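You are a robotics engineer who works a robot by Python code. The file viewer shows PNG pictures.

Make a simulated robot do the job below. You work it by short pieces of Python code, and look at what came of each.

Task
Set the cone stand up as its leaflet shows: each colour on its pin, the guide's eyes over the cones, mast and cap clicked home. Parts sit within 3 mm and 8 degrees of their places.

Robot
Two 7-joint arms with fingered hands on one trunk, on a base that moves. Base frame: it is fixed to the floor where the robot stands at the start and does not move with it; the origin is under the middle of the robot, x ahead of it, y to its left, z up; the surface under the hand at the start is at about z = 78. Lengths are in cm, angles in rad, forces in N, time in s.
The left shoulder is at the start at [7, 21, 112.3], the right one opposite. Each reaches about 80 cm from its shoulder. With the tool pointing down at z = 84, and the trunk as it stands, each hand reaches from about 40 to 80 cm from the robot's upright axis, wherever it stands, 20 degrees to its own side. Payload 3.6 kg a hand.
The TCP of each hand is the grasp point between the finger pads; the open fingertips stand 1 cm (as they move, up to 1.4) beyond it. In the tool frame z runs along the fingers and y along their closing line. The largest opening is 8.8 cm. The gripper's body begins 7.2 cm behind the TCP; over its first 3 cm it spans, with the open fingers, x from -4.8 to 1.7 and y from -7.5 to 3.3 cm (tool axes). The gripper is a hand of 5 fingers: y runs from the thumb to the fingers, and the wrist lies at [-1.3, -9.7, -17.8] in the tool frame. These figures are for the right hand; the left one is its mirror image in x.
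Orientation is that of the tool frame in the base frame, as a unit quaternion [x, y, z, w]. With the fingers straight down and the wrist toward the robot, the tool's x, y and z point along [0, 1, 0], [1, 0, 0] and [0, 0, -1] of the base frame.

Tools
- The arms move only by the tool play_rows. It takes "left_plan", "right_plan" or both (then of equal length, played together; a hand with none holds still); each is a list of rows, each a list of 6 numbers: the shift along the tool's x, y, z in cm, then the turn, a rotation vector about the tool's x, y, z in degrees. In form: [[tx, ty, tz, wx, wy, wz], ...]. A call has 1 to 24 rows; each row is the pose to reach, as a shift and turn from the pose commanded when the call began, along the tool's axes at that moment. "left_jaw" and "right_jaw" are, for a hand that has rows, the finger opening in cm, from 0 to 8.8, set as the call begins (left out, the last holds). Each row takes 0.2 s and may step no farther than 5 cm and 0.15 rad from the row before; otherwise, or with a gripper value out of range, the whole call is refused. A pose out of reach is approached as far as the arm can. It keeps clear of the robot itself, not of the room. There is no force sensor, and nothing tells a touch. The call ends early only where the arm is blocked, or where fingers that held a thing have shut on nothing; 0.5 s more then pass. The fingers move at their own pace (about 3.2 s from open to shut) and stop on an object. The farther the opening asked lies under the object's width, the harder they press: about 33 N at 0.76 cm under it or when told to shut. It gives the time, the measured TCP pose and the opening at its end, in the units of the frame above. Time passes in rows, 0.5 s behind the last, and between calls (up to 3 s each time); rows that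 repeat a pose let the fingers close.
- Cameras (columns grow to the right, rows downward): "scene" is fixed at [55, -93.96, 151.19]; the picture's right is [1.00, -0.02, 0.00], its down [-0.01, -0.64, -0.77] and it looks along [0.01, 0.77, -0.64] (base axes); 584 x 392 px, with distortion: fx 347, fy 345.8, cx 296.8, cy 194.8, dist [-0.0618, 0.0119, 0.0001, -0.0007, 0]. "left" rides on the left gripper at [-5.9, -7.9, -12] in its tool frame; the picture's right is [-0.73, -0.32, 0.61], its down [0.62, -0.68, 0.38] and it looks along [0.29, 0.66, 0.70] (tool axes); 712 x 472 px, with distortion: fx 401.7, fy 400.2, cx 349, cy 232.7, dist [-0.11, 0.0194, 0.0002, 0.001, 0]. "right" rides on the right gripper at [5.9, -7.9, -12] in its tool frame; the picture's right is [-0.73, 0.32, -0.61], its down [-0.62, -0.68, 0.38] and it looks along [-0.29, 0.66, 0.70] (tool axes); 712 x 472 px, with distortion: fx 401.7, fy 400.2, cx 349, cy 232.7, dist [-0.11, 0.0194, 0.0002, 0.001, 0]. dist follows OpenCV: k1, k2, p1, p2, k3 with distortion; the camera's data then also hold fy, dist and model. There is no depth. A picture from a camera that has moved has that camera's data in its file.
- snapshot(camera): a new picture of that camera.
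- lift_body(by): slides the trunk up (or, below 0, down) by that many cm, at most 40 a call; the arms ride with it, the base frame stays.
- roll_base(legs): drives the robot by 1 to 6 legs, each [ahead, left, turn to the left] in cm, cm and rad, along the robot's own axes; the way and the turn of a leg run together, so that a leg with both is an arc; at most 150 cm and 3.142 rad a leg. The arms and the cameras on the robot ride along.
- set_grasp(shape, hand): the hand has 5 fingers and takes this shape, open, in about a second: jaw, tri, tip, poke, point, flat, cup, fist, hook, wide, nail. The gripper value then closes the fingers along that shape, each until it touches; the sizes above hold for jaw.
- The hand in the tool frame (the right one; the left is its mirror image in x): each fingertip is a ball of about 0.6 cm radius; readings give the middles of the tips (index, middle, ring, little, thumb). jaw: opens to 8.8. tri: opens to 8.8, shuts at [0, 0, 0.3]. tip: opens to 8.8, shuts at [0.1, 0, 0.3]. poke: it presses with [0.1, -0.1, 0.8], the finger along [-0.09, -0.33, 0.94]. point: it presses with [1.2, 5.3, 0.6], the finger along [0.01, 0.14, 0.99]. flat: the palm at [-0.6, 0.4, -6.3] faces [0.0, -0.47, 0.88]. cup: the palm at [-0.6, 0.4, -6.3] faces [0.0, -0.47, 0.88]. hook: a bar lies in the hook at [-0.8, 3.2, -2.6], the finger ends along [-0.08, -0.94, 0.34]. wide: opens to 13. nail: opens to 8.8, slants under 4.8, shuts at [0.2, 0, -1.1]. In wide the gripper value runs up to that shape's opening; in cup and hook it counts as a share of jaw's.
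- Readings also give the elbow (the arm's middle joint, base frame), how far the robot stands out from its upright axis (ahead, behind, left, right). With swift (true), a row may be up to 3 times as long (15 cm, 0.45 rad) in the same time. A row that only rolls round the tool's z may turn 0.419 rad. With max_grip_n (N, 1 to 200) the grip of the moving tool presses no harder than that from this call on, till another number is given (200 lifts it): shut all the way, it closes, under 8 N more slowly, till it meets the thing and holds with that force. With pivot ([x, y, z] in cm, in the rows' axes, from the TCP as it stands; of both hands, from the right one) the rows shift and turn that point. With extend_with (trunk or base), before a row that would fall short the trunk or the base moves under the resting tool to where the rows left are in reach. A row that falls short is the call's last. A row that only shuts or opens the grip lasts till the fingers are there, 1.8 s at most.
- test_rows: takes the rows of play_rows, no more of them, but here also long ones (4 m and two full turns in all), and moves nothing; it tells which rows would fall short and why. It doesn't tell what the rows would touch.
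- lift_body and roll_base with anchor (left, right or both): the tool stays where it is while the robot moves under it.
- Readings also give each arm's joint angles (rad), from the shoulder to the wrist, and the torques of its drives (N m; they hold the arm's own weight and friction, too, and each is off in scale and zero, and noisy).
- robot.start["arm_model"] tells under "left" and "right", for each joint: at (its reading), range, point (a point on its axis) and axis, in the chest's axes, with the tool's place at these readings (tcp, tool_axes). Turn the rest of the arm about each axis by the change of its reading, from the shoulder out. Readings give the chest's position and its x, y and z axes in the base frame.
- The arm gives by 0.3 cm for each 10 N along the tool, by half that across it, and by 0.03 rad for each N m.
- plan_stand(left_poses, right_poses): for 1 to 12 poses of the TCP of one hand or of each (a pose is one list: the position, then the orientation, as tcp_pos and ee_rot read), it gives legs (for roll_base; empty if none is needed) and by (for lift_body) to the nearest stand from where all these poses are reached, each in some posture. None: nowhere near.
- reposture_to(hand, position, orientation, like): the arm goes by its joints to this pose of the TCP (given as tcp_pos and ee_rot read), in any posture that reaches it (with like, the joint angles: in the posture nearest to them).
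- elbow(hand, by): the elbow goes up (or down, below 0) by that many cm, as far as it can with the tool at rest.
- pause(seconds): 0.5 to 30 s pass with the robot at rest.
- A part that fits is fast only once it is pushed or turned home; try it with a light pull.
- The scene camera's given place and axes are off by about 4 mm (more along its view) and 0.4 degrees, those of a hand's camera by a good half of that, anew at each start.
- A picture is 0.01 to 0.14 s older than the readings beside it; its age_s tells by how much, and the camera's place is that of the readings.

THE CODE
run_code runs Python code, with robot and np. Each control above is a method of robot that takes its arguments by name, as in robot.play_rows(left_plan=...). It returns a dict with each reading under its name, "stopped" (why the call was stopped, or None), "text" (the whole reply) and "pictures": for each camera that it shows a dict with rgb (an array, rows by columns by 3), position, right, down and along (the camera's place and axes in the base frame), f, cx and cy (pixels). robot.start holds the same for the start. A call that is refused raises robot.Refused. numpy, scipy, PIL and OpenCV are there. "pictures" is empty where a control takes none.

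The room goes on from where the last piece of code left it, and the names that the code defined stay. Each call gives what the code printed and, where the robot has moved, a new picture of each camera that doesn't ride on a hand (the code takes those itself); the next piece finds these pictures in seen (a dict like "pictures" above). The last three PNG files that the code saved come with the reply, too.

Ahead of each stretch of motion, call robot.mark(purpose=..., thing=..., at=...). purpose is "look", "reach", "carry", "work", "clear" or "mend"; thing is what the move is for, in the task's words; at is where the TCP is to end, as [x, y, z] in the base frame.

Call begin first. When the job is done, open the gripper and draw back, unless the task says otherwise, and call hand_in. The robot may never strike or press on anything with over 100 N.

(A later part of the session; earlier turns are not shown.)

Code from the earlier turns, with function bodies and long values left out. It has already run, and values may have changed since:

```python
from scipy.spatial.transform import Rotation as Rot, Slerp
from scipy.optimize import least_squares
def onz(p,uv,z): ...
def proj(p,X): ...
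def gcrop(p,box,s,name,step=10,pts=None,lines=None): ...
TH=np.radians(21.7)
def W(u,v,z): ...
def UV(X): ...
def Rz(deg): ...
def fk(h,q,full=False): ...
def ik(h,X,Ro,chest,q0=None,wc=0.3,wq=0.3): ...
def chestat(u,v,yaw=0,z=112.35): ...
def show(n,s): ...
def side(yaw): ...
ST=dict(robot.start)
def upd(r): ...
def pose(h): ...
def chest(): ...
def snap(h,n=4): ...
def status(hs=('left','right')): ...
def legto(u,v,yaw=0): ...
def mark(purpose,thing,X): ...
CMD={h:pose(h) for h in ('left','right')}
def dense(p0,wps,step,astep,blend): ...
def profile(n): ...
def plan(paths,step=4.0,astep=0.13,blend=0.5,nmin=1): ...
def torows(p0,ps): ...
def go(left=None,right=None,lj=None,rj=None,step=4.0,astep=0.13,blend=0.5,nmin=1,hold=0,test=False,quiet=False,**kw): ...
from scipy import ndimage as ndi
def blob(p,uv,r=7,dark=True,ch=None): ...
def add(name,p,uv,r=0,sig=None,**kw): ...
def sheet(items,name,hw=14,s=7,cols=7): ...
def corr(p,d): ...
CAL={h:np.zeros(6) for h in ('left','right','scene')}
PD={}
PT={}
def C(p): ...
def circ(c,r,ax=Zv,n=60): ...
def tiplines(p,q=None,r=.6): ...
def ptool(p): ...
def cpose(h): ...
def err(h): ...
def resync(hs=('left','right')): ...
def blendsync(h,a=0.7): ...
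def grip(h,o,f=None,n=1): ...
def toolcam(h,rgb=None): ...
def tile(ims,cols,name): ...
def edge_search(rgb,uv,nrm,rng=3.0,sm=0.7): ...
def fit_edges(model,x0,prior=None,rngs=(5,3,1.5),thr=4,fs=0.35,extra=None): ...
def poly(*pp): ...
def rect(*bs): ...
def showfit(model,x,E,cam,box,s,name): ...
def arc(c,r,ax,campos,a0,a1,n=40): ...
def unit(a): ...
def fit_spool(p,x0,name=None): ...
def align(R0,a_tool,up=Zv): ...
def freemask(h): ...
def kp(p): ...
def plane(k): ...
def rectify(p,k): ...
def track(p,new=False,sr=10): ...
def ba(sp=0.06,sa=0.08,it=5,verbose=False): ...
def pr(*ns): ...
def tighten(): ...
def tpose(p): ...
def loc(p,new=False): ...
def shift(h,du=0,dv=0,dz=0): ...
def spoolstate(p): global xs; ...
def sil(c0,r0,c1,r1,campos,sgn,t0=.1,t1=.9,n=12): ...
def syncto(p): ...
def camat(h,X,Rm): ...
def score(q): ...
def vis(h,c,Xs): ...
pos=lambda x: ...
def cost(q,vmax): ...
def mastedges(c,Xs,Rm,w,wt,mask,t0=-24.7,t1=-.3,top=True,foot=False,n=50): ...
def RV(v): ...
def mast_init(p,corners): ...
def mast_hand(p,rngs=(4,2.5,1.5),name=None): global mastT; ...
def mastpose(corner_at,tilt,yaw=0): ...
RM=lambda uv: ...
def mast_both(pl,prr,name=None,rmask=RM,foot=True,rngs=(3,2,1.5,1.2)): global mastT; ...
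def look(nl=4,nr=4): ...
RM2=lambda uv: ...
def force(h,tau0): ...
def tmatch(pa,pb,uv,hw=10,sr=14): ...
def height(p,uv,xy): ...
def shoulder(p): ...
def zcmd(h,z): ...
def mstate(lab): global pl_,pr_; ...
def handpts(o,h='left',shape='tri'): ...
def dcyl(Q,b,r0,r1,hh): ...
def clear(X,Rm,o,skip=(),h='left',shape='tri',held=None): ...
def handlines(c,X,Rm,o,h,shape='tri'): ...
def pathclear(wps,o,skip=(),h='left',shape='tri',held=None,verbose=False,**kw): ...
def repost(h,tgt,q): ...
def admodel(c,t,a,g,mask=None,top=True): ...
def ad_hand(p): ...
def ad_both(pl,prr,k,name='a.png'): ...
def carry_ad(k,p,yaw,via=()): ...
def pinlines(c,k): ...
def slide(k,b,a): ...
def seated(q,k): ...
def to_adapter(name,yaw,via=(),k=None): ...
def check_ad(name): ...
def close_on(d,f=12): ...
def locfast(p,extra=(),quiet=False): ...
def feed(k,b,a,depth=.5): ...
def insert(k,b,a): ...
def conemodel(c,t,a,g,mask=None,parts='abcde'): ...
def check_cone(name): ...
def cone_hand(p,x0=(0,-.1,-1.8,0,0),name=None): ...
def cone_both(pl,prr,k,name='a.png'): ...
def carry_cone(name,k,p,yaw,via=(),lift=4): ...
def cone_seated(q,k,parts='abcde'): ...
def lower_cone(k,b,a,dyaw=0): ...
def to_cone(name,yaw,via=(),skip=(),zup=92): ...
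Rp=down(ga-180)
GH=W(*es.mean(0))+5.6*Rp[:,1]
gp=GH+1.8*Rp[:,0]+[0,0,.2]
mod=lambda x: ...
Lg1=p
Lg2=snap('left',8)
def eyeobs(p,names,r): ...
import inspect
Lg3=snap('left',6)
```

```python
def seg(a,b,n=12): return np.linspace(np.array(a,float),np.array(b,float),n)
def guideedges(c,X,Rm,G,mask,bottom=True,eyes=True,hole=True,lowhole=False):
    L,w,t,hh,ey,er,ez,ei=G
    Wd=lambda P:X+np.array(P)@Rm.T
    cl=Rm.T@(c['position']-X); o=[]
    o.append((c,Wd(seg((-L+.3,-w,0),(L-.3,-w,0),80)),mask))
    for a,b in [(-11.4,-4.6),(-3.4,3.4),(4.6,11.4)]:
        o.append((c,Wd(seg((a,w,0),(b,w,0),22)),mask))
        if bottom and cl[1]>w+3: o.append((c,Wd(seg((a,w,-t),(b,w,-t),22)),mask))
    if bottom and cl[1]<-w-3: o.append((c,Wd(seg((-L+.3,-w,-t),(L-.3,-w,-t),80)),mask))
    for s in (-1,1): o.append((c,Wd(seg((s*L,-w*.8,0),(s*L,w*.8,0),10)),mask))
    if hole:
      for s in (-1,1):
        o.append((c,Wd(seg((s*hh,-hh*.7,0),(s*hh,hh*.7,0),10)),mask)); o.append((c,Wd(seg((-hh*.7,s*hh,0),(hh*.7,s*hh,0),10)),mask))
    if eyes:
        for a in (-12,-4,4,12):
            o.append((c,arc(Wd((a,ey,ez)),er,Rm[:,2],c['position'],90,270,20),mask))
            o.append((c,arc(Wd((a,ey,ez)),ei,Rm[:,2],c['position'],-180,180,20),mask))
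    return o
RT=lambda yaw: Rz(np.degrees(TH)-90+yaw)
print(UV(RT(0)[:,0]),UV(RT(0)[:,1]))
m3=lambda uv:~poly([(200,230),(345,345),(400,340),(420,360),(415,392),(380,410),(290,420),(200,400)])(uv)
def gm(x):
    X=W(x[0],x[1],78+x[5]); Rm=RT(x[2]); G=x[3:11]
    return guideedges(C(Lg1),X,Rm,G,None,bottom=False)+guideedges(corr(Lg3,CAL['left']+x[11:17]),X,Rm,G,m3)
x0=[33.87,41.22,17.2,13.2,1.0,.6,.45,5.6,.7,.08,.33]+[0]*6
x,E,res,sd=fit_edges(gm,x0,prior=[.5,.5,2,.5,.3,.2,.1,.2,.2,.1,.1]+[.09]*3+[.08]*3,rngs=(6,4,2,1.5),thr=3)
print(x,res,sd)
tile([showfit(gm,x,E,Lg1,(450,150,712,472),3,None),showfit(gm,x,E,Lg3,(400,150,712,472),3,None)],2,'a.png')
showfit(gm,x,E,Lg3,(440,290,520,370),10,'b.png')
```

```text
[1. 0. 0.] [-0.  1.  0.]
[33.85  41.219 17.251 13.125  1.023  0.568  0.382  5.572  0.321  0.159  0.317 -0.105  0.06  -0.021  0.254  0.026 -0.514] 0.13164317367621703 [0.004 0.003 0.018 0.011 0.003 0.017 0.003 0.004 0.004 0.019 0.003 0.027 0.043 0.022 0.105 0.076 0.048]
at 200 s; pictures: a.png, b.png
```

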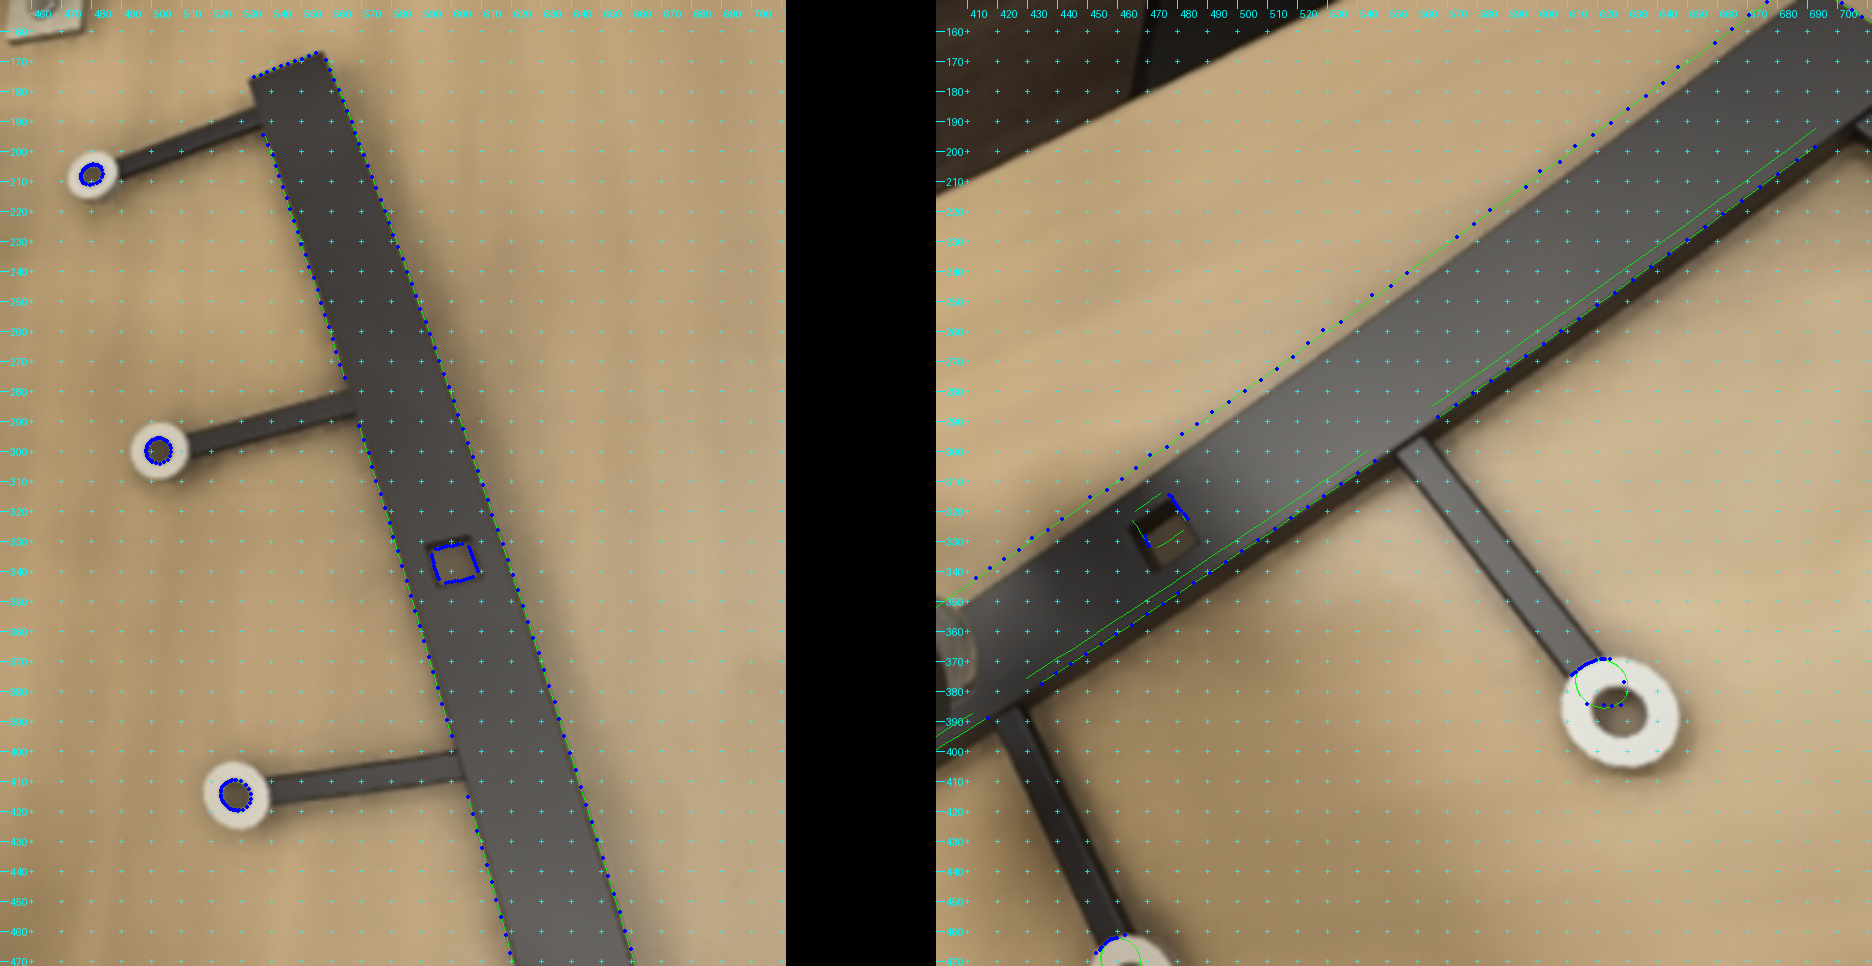

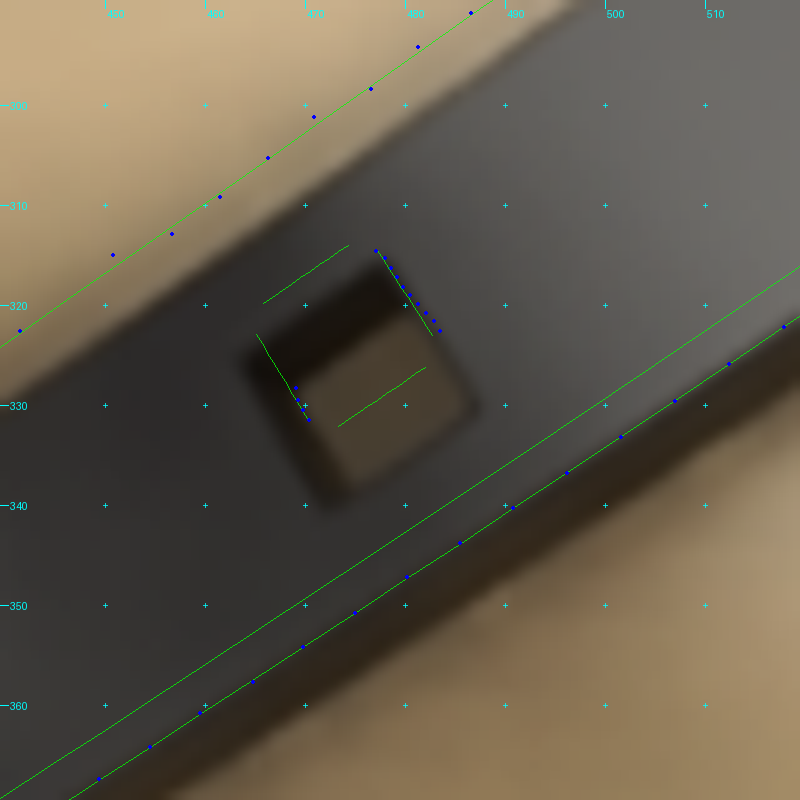

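```python
def gpts(x):
    X=W(x[0],x[1],78+x[5]); Rm=RT(x[2]); L,w,t,hh,ey,er,ez,ei=x[3:11]; Wd=lambda P:X+np.array(P)@Rm.T
    c3=corr(Lg3,CAL['left']+x[11:17]); c1=C(Lg1)
    r=[proj(c3,Wd([(-4,ey,ez),(0,0,0),(-L,-w,0),(L,-w,0),(hh,-hh,0),(-hh,-hh,0),(-hh,hh,0),(hh,hh,0)]))-np.array([(627.3,386.5),(475.5,327.7),(692,145),(292.5,429),(463,325.3),(477.7,315),(488,330.5),(472.5,341)]),
       proj(c1,Wd([(12,ey,ez),(4,ey,ez),(-4,ey,ez),(0,0,0),(L,-w,0),(L,w,0)]))-np.array([(480.3,207.5),(502.7,299.8),(528,414.3),(600.7,336.8),(557,166.5),(532,175.8)])]
    return np.concatenate([a.ravel() for a in r])
x0=np.array([33.87,41.22,17.2,13.2,1.0,.6,.45,5.6,.7,.08,.33]+[0]*6); pr=np.array([.5,.5,2,.5,.3,.2,.1,.2,.2,.1,.1]+[.15]*3+[.15]*3)
s=least_squares(lambda x:np.r_[gpts(x)/.4,(x-x0)/pr],x0); print(s.x,gpts(s.x))
x,E,res,sd=fit_edges(gm,s.x,prior=pr,rngs=(2,1.5,1.2),thr=3)
print(x,res,sd)
tile([showfit(gm,x,E,Lg1,(450,150,712,472),3,None),showfit(gm,x,E,Lg3,(400,150,712,472),3,None)],2,'a.png')
showfit(gm,x,E,Lg3,(440,290,520,370),10,'b.png')
```

```text
[33.876 41.221 17.133 13.012  0.98   0.689  0.471  5.621  0.7   -0.059  0.33  -0.105 -0.273  0.233  0.018 -0.091 -0.143] [-0.243 -0.255 -0.192  0.184  0.031 -0.089 -0.045  0.171  0.075  0.145  0.46  -0.008  0.017 -0.098 -0.118 -0.049 -0.053  0.338 -0.311 -0.089 -0.246  0.085
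 -0.108 -0.315  0.314 -0.157  0.331  0.26 ]
[33.887 41.205 17.264 12.976  0.994  0.78   0.461  5.625  0.696 -0.145  0.323  0.093 -0.072  0.135  0.535 -0.815 -0.503] 0.17351485190642557 [0.004 0.003 0.02  0.009 0.002 0.012 0.003 0.004 0.003 0.014 0.003 0.06  0.08  0.03  0.195 0.175 0.077]
at 200 s; pictures: a.png, b.png
```

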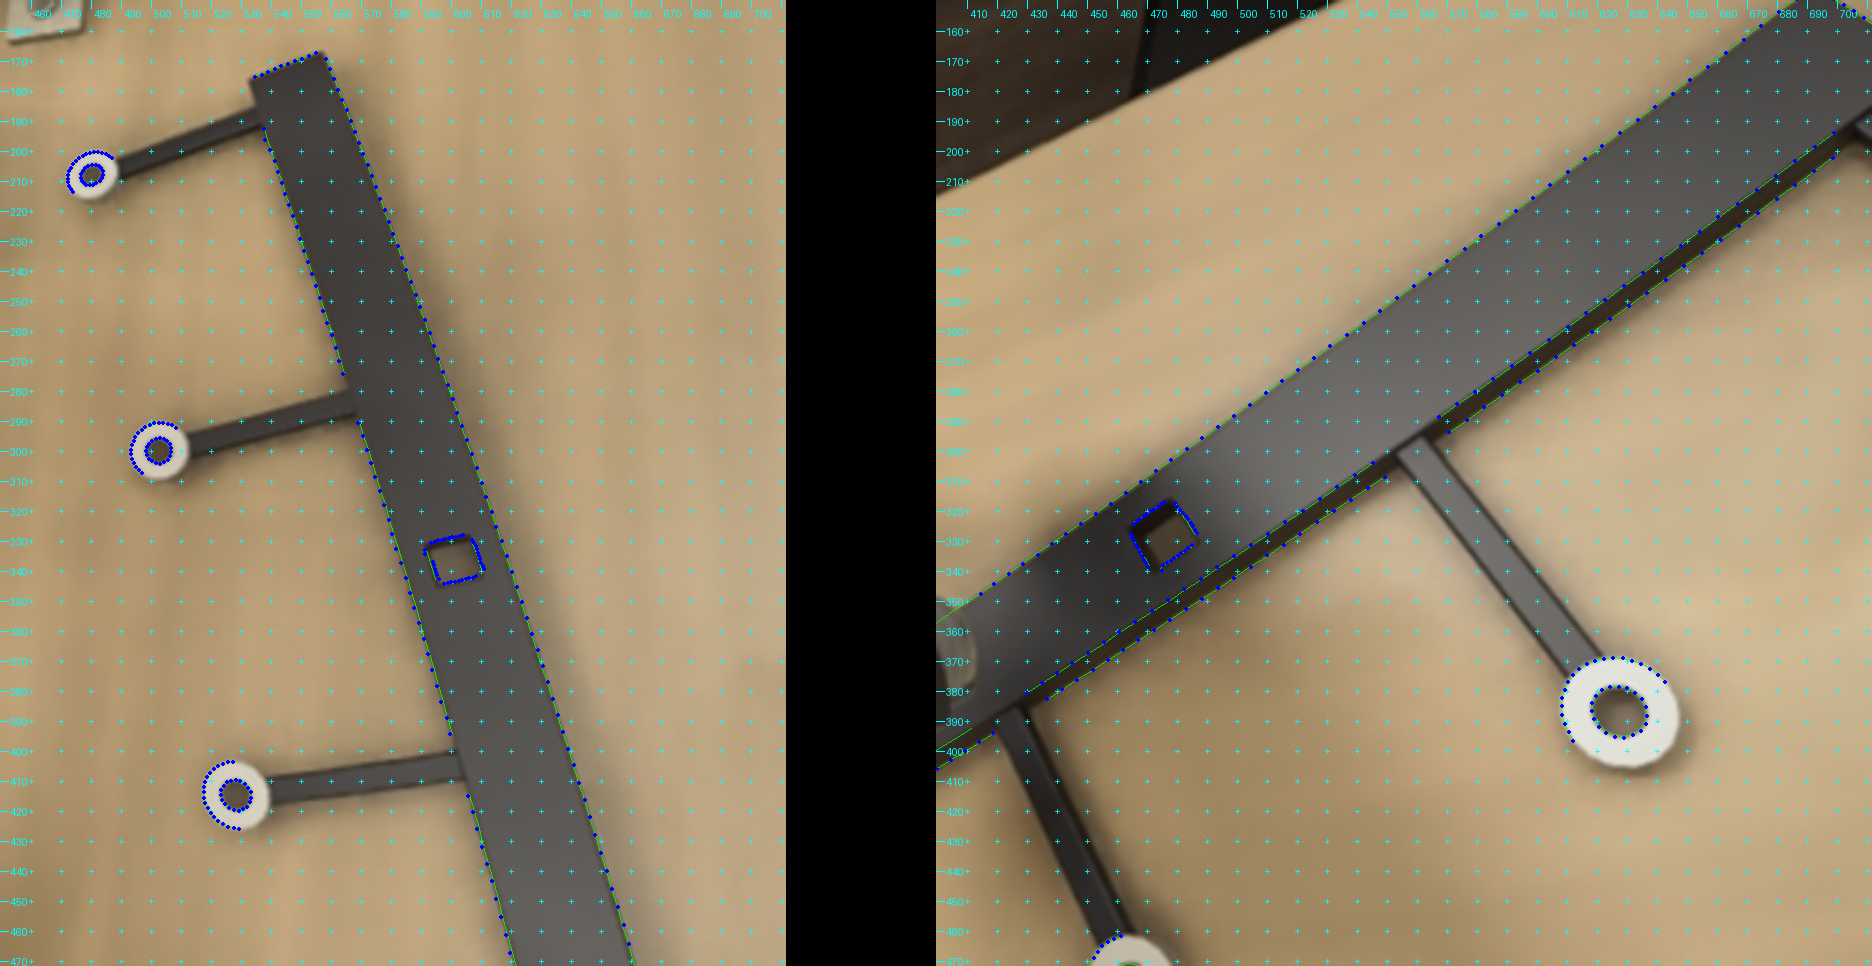

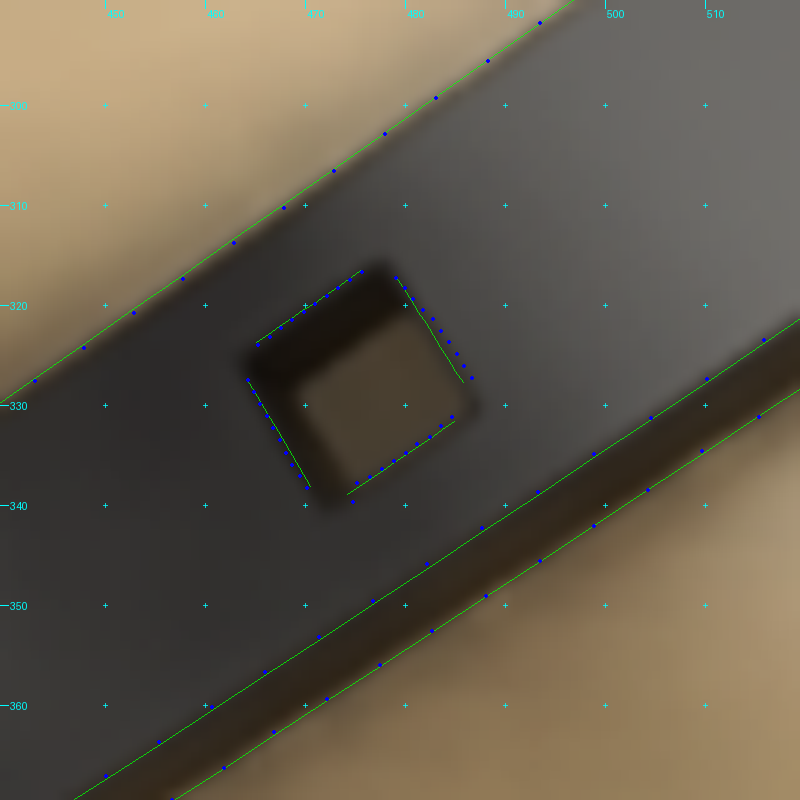

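```python
GD=np.array([13.0,1.0,.8,.475,5.61,.7,-.14,.325])
tc=toolcam('left',Lg3['rgb']); Xt,Rt=ptool(Lg3)
Xg=W(33.887,41.205,78.8); Rg=RT(17.25)
X0t=Rt.T@(Xg-Xt); R0t=Rt.T@Rg
print(X0t,R0t)
PD[Lg3['id']]=x[11:17]; Xt2,Rt2=tpose(Lg3); X0t=Rt2.T@(Xg-Xt2); R0t=Rt2.T@Rg; print(X0t)
mm=lambda y:guideedges(tc,y[:3],RV(y[3:6])@R0t,GD,m3)
y,E,res,sd=fit_edges(mm,np.r_[X0t,0,0,0],prior=[1]*3+[3]*3,rngs=(2,1.5,1.2),thr=3)
print(y,res,sd); Rgt=RV(y[3:6])@R0t; print(Rgt)
print('tool raw',UV(Xt),UV(Rot.from_matrix(Rt@Rp.T).as_rotvec(degrees=True)),'cmd',UV(CMD['left'][0]),UV(Rot.from_matrix(CMD['left'][1]@Rp.T).as_rotvec(degrees=True)))
Rtt=Rg@Rgt.T; Xtt=Xg-Rtt@y[:3]; print('tool by guide',UV(Xtt),UV(Rot.from_matrix(Rtt@Rp.T).as_rotvec(degrees=True)))
print(UV(pose('left')[0]),UV(Rot.from_matrix(pose('left')[1]@Rp.T).as_rotvec(degrees=True)))
print(ST['left_fingertips']); print(CAL); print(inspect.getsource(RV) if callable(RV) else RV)
tips=np.array(ST['left_fingertips'])
gcrop(Lg3,(290,220,450,400),6,'a.png',pts=proj(tc,tips),lines=[proj(tc,circ(t,.6,t-tc['position'])) for t in tips[[0,1,4]]])
```

```text
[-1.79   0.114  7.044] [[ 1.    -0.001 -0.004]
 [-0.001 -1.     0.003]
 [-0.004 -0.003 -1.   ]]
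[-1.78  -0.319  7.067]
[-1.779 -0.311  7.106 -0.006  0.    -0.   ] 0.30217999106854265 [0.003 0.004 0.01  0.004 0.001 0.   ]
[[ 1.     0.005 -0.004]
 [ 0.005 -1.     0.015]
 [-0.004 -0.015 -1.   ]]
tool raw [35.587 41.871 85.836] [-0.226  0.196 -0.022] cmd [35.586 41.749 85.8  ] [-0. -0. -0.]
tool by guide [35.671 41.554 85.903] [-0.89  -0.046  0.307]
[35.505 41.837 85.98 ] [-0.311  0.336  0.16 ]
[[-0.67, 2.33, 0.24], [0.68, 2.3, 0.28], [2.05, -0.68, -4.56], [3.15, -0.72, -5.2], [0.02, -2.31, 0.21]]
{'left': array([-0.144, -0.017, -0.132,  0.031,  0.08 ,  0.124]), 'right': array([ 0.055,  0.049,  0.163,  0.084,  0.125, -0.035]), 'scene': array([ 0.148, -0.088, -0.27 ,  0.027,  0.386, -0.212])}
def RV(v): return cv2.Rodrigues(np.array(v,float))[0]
at 200 s; pictures: a.png
```

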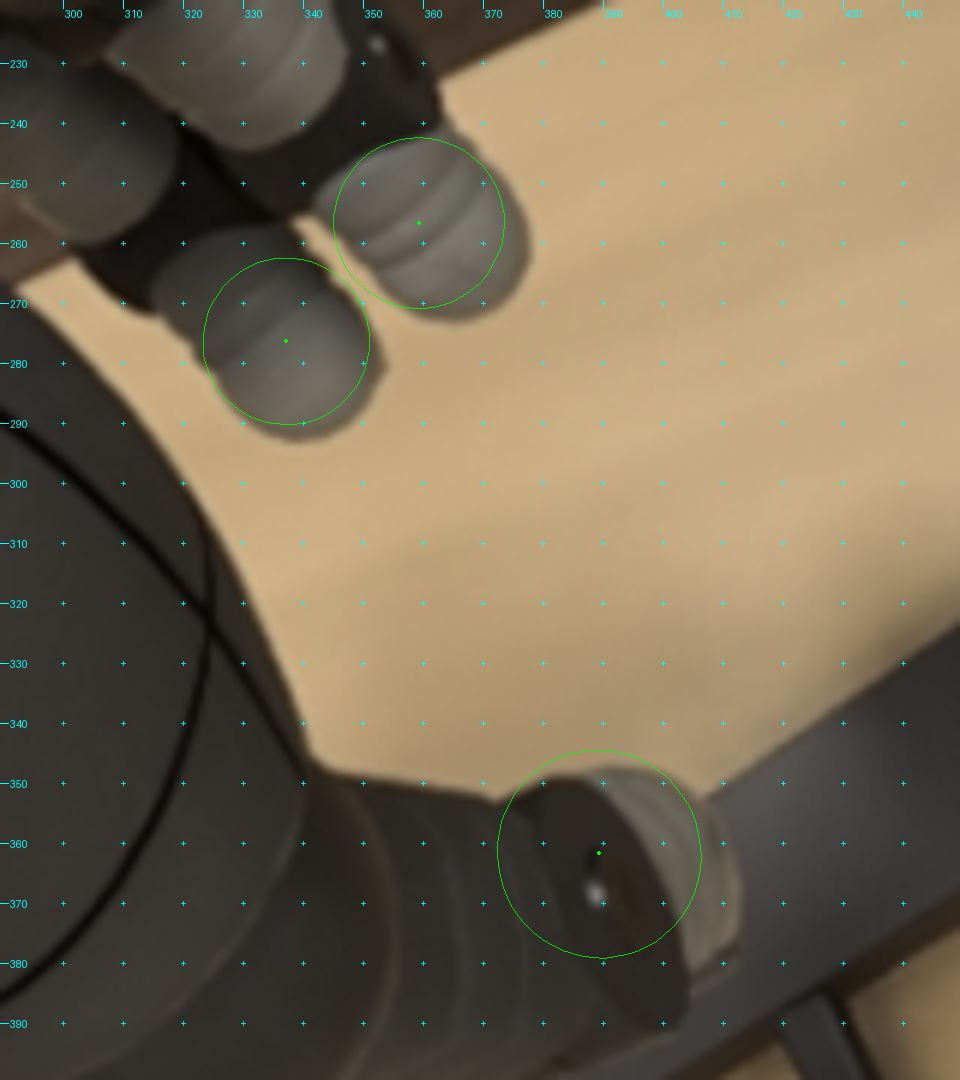

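```python
tau_l0=np.array(ST['left_joint torques'])
Xc,Rc=CMD['left']
tgt=Xc+Rc@np.array([0,-.17,0])+W(0,0,-7.05)
mark('reach','guide',tgt)
go(left=[(tgt+W(0,0,1.2),Rc),(tgt,Rc)],step=1.5,blend=.3)
print(force('left',tau_l0),ST['left_fingertips'])
Lg4=snap('left',4)
tc=toolcam('left',Lg4['rgb'])
gcrop(Lg4,(250,100,600,450),3.5,'a.png',20,lines=[proj(c,X) for c,X,_ in guideedges(tc,np.array([-1.78,-.1,.05]),np.diag([1.,-1,-1]),GD,None,eyes=False)])
```

```text
t 201.5 stopped None chest [ 23.975  -1.092 122.87 ]
left uvz [35.548 41.917 78.93 ] open 3.41 q [ 1.13  0.44 -1.72  1.21  1.99 -1.2  -1.82] elb [  9.  42. 110.]
  left meas-cmd [0.012 0.006 0.18 ] deg [-0.311  0.336  0.16 ]
[ 0.258 -0.122 -6.67 ] [[-0.67, 2.33, 0.24], [0.68, 2.3, 0.28], [2.05, -0.68, -4.56], [3.15, -0.72, -5.2], [-0.05, -2.4, 0.22]]
at 201 s; pictures: scene, a.png
```

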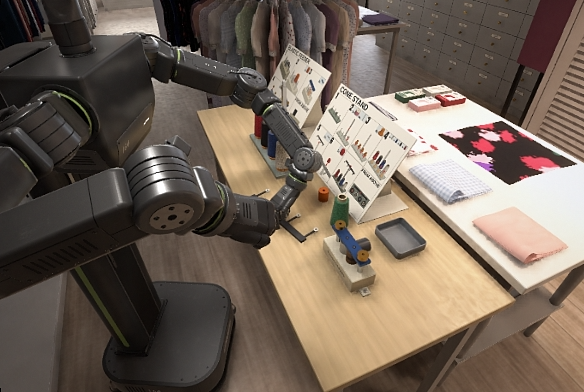

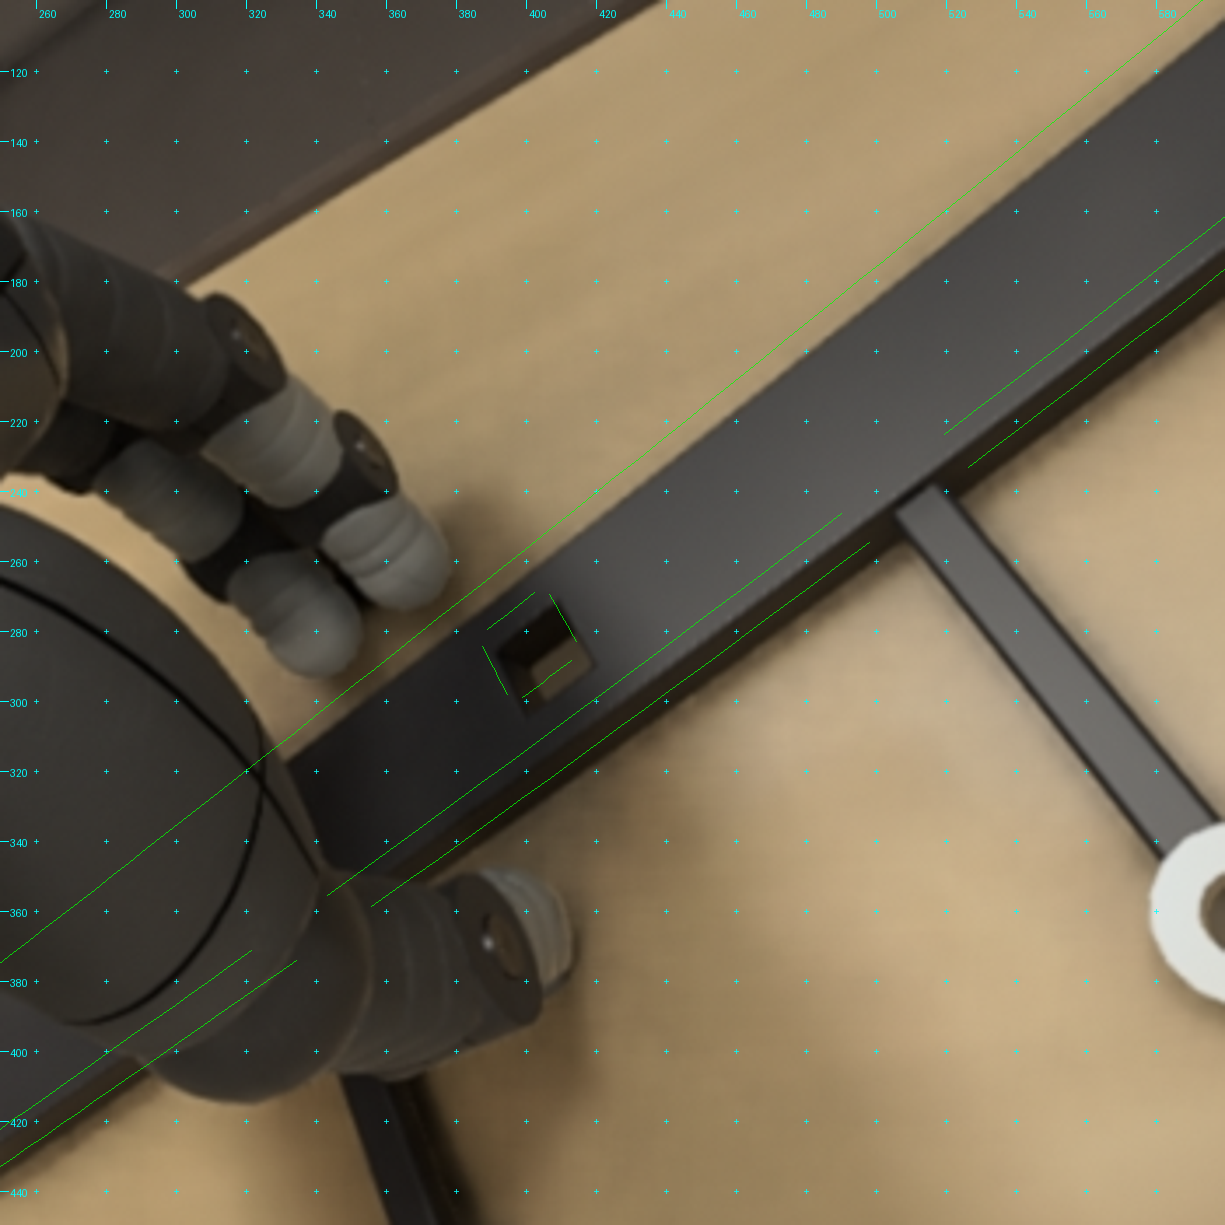

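```python
mh=lambda uv:~poly([(0,230),(200,230),(300,270),(330,310),(348,345),(400,340),(420,360),(415,392),(380,412),(290,422),(240,420),(200,472),(0,472)])(uv)
def ginhand(p,X0,R0=np.diag([1.,-1,-1]),mask=mh,rngs=(2.5,1.5,1.2),name='a.png',pr=[.5]*3+[.02]*3):
    tc=toolcam('left',p['rgb']); mm=lambda y:guideedges(tc,y[:3],RV(y[3:6])@R0,GD,mask)
    y,E,res,sd=fit_edges(mm,np.r_[X0,0,0,0],prior=pr,rngs=rngs,thr=3)
    Rm=RV(y[3:6])@R0
    print('hole in tool',y[:3],'rot deg',Rot.from_matrix(Rm@np.diag([1.,-1,-1])).as_rotvec(degrees=True),'res',res,sd)
    if name: showfit(mm,y,E,tc,(200,0,712,472),2.6,name)
    return y[:3],Rm
tc=toolcam('left',Lg4['rgb'])
s=least_squares(lambda y:np.r_[(proj(tc,[y,y+np.array([-4,-5.61,.14])])-np.array([(405,286.5),(603,360)])).ravel()],[-1.78,-.2,.2]); print(s.x,s.fun)
gX,gR=ginhand(Lg4,s.x,rngs=(4,2.5,1.5,1.2))
```

```text
[-1.745 -0.162  0.347] [-0.434  1.188  0.305 -0.86 ]
hole in tool [-1.798 -0.233  0.198] rot deg [0.962 0.44  0.146] res 0.32798473831264024 [0.003 0.005 0.009 0.003 0.001 0.   ]
at 201 s; pictures: a.png
```

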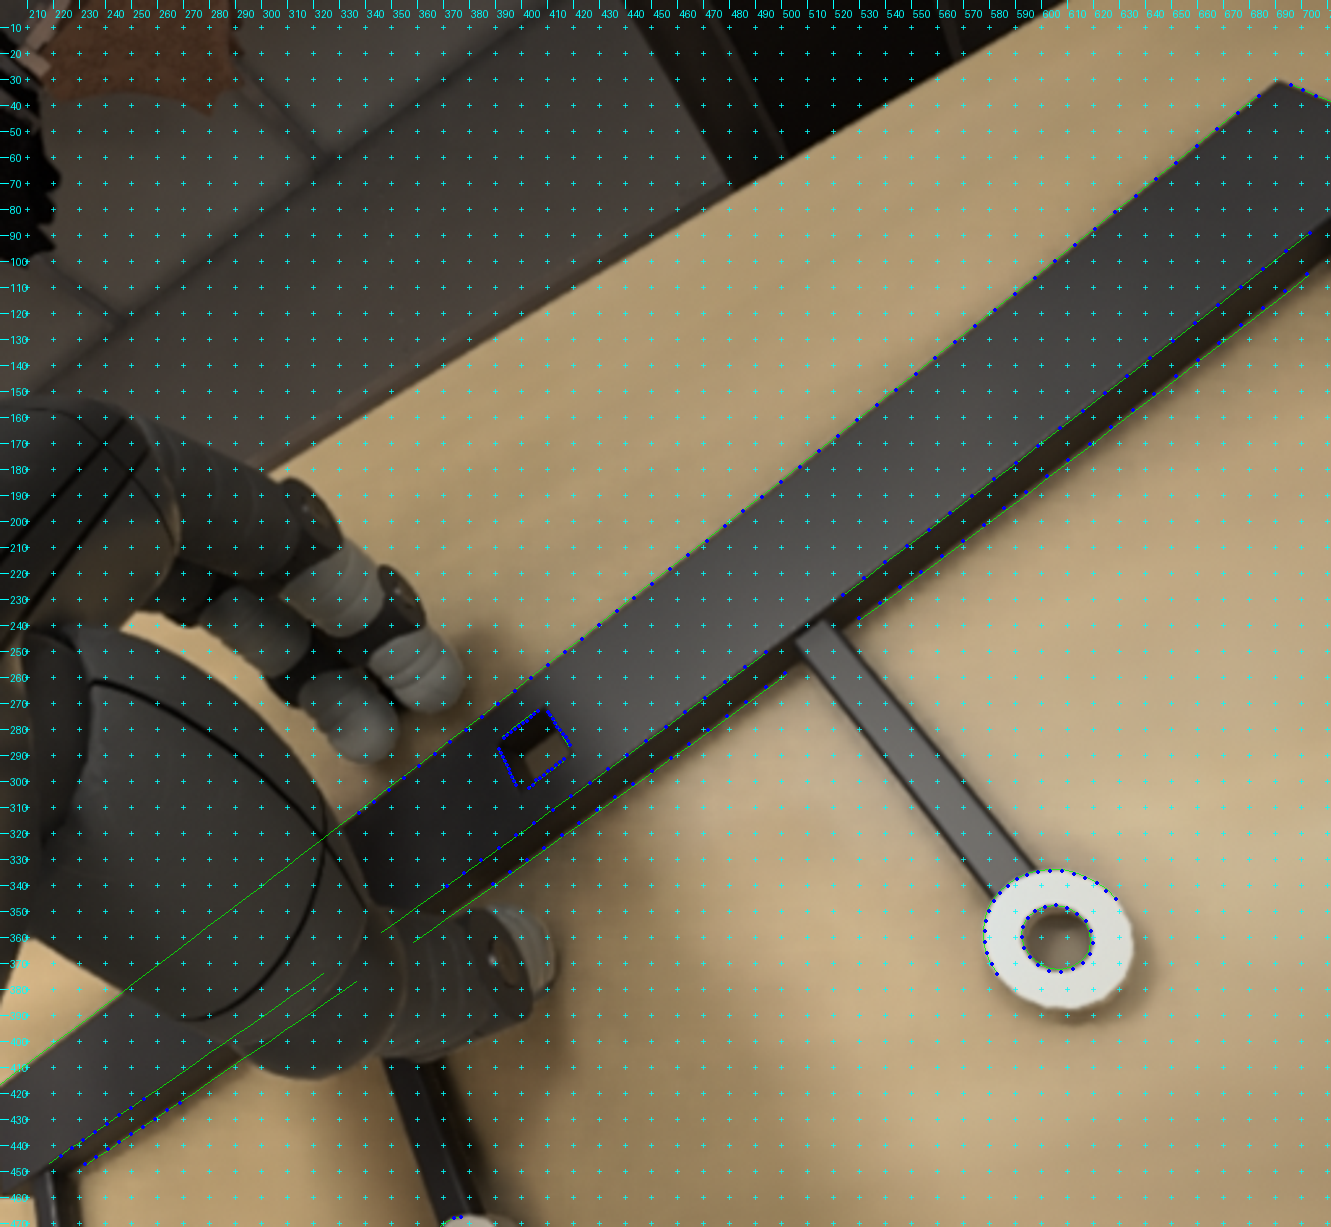

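```python
tau_a=np.array(ST['left_joint torques'])
Xc,Rc=CMD['left']
go(left=[(Xc+Rc@np.array([0,-.05,0])+W(0,0,-.12),Rc)],lj=0,max_grip_n=16,hold=6)
print(force('left',tau_a),ST['left_fingertips'])
Lg5=snap('left',4)
gX,gR=ginhand(Lg5,gX+np.array([0,.1,-.08]),rngs=(5,3,2,1.5,1.2))
```

```text
t 203.4 stopped None chest [ 23.983  -1.127 122.85 ]
left uvz [35.622 41.941 78.86 ] open 1.52 q [ 1.13  0.43 -1.72  1.21  1.99 -1.2  -1.82] elb [ 10.  42. 110.]
  left meas-cmd [ 0.101 -0.018  0.23 ] deg [-0.317  0.175  0.16 ]
[-2.946  1.924 -0.127] [[-0.72, 1.36, 0.26], [0.73, 1.21, 0.38], [2.09, -0.6, -5.07], [2.96, -0.63, -5.6], [-0.03, -1.51, 0.23]]
hole in tool [-1.726  0.073  0.699] rot deg [ 0.536 -3.092  0.2  ] res 0.21955506026400648 [0.004 0.006 0.011 0.003 0.001 0.001]
at 203 s; pictures: scene, a.png
```

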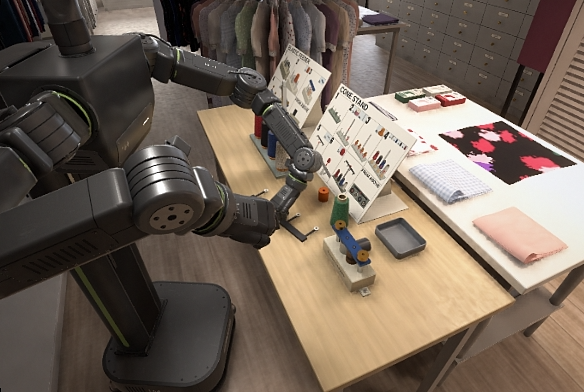

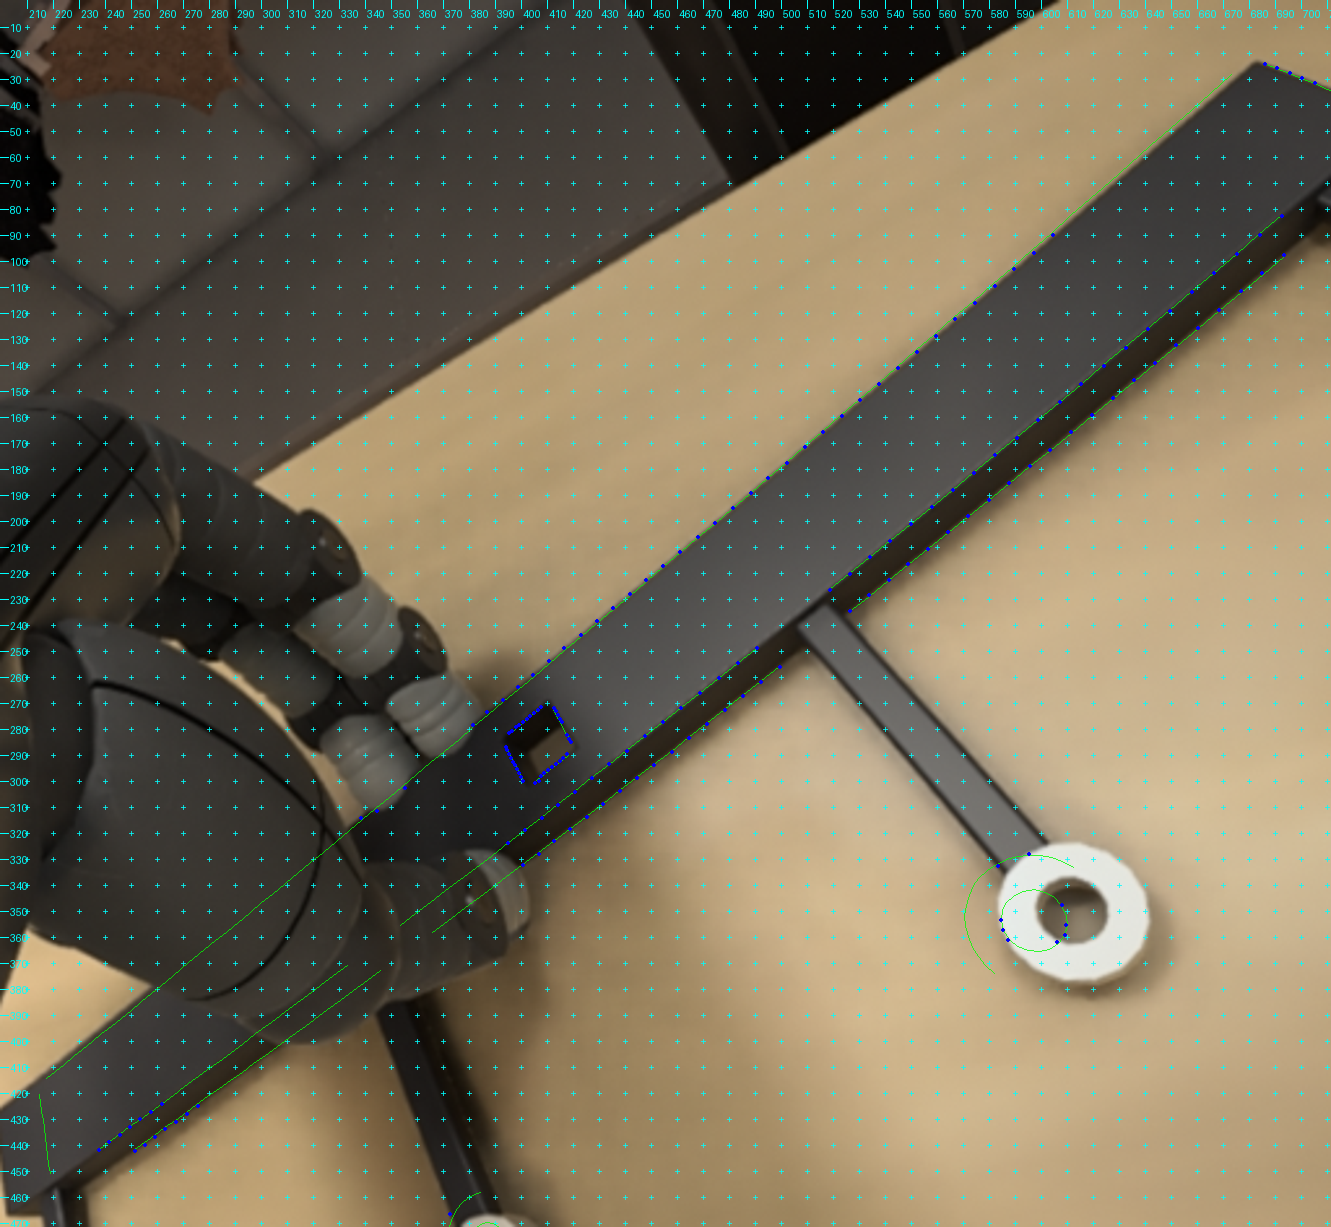

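```python
F0=np.diag([1.,-1,-1])
def eyecen(p,uv,r=40):
    u,v=int(uv[0]),int(uv[1]); a=p['rgb'][max(v-r,0):v+r,max(u-r,0):u+r].astype(float)
    m=(a[...,2]>150)&(a[...,2]>.85*a[...,0]); lab,n=ndi.label(m); k=1+np.argmax(ndi.sum(m,lab,range(1,n+1))); m=ndi.binary_fill_holes(lab==k)
    cy,cx=ndi.center_of_mass(m); return np.array([cx+max(u-r,0),cy+max(v-r,0)])
def ginit(p,pts,X0,R0):
    tc=toolcam('left',p['rgb']); P=np.array([a for a,b in pts],float); uv=np.array([b for a,b in pts],float)
    s=least_squares(lambda y:np.r_[(proj(tc,y[:3]+P@(RV(y[3:])@R0).T)-uv).ravel()/.5,(y[:3]-X0)/.2,y[3:]/.04],np.r_[X0,0,0,0]); print('init',s.x,np.abs(s.fun).max())
    return s.x[:3],RV(s.x[3:])@R0
a,b=ginit(Lg5,[((0,0,0),(406.5,285.5)),((-4,5.61,-.14),eyecen(Lg5,(612,350))),((-13,-1,0),(682.5,23))],np.array([-1.8,-.15,.1]),F0)
gX,gR=ginhand(Lg5,a,b)
gcrop(Lg5,(310,240,450,400),7,'b.png')
```

```text
init [-1.915 -0.252  0.158  0.01   0.008 -0.03 ] 0.7456409671784767
hole in tool [-1.912 -0.22   0.184] rot deg [ 0.995  0.251 -1.644] res 0.34025953314263896 [0.002 0.005 0.009 0.003 0.001 0.   ]
at 203 s; pictures: a.png, b.png
```

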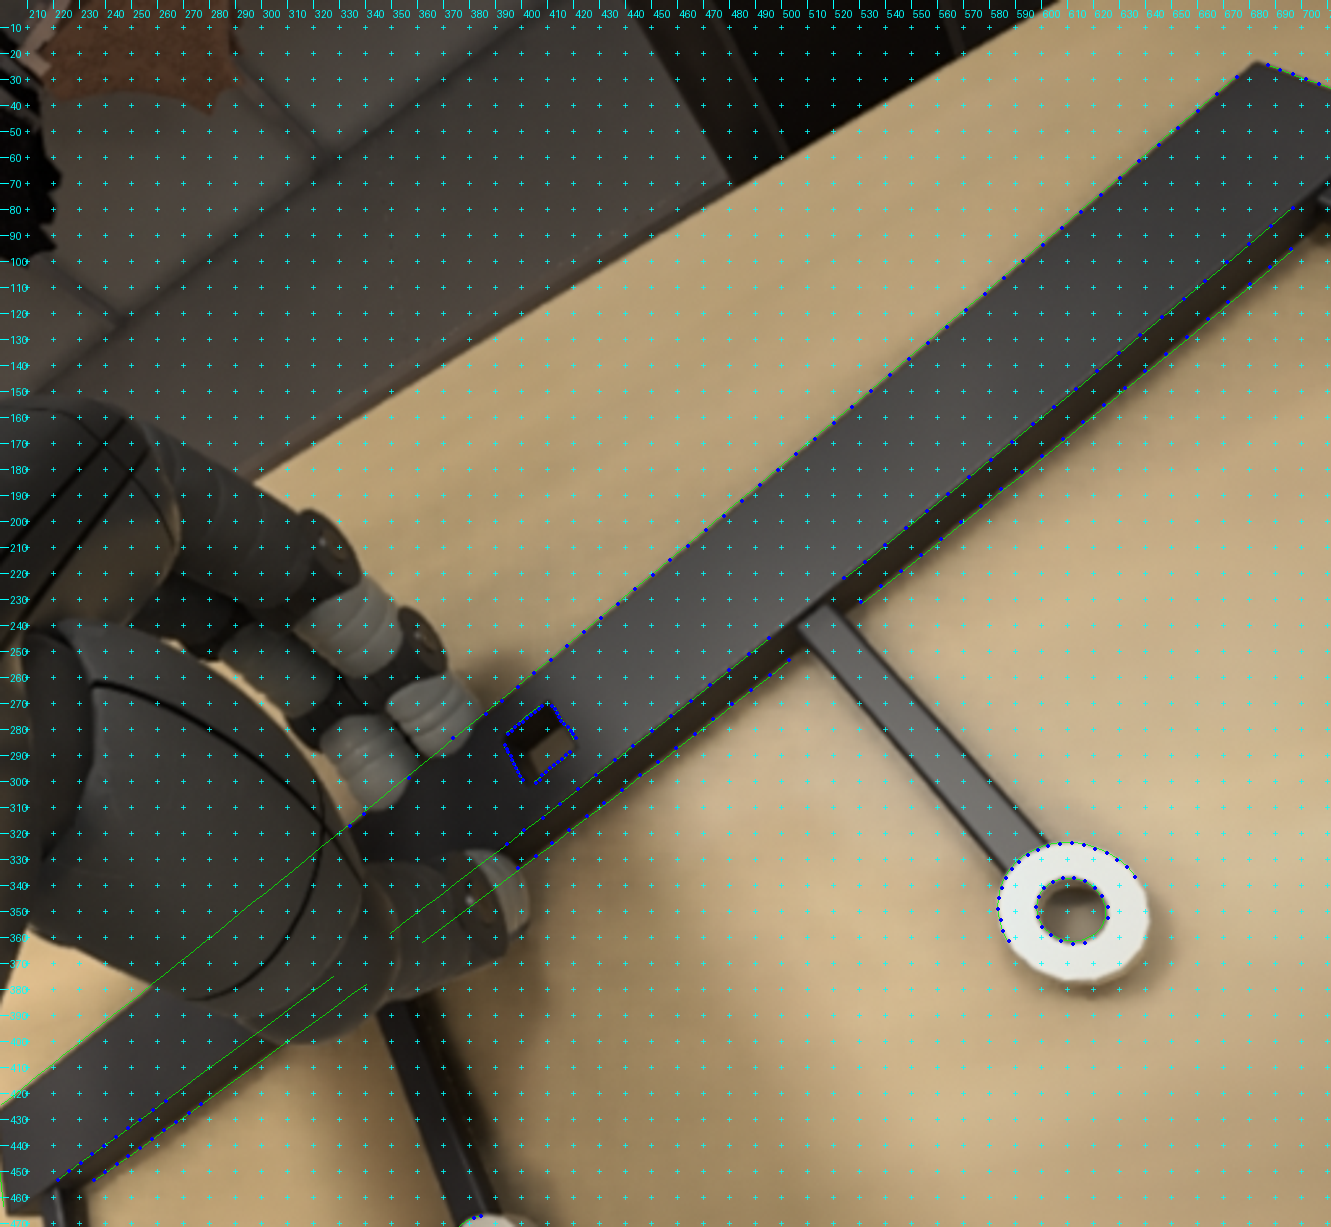

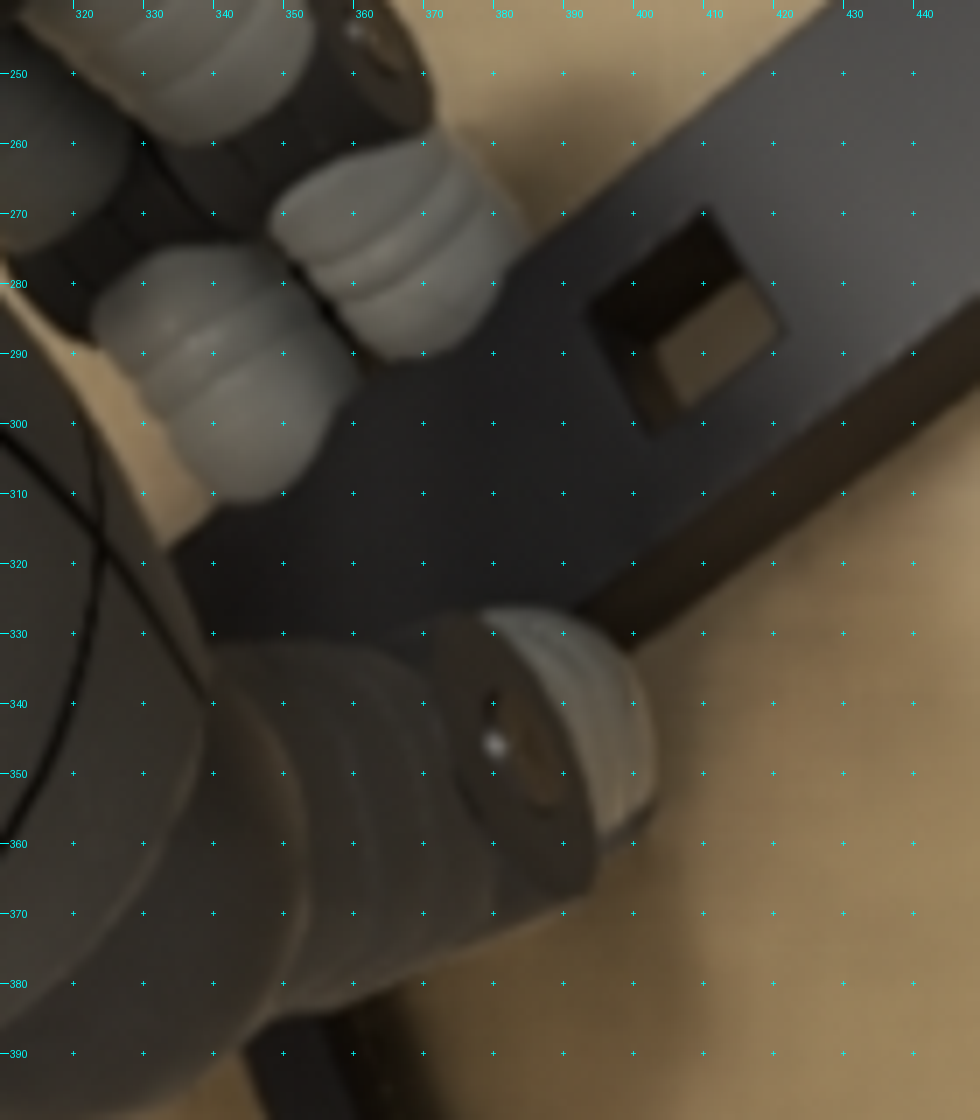

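```python
mark('carry','guide',W(-2.1,57.5,105.6))
go(left=[shift('left',0,0,1.0)],step=.4)
print(ST['left_fingertips'])
Lg6=snap('left',4)
print(eyecen(Lg5,(612,350)),eyecen(Lg6,(612,350)))
gcrop(Lg6,(200,0,712,472),2.6,'a.png',20)
gcrop(Lg6,(310,240,450,400),7,'b.png')
```

```text
t 204.6 stopped None chest [ 23.942  -0.96  122.82 ]
left uvz [35.455 42.008 79.58 ] open 1.42 q [ 1.14  0.45 -1.72  1.24  1.99 -1.2  -1.8 ] elb [  9.  42. 110.]
  left meas-cmd [-0.066  0.049 -0.05 ] deg [0.084 0.078 0.007]
[[-0.79, 1.18, 0.31], [0.73, 1.21, 0.38], [2.1, -0.4, -5.54], [3.09, -0.52, -5.84], [-0.03, -1.51, 0.23]]
[612.431 350.044] [613.072 360.668]
at 205 s; pictures: scene, a.png, b.png
```

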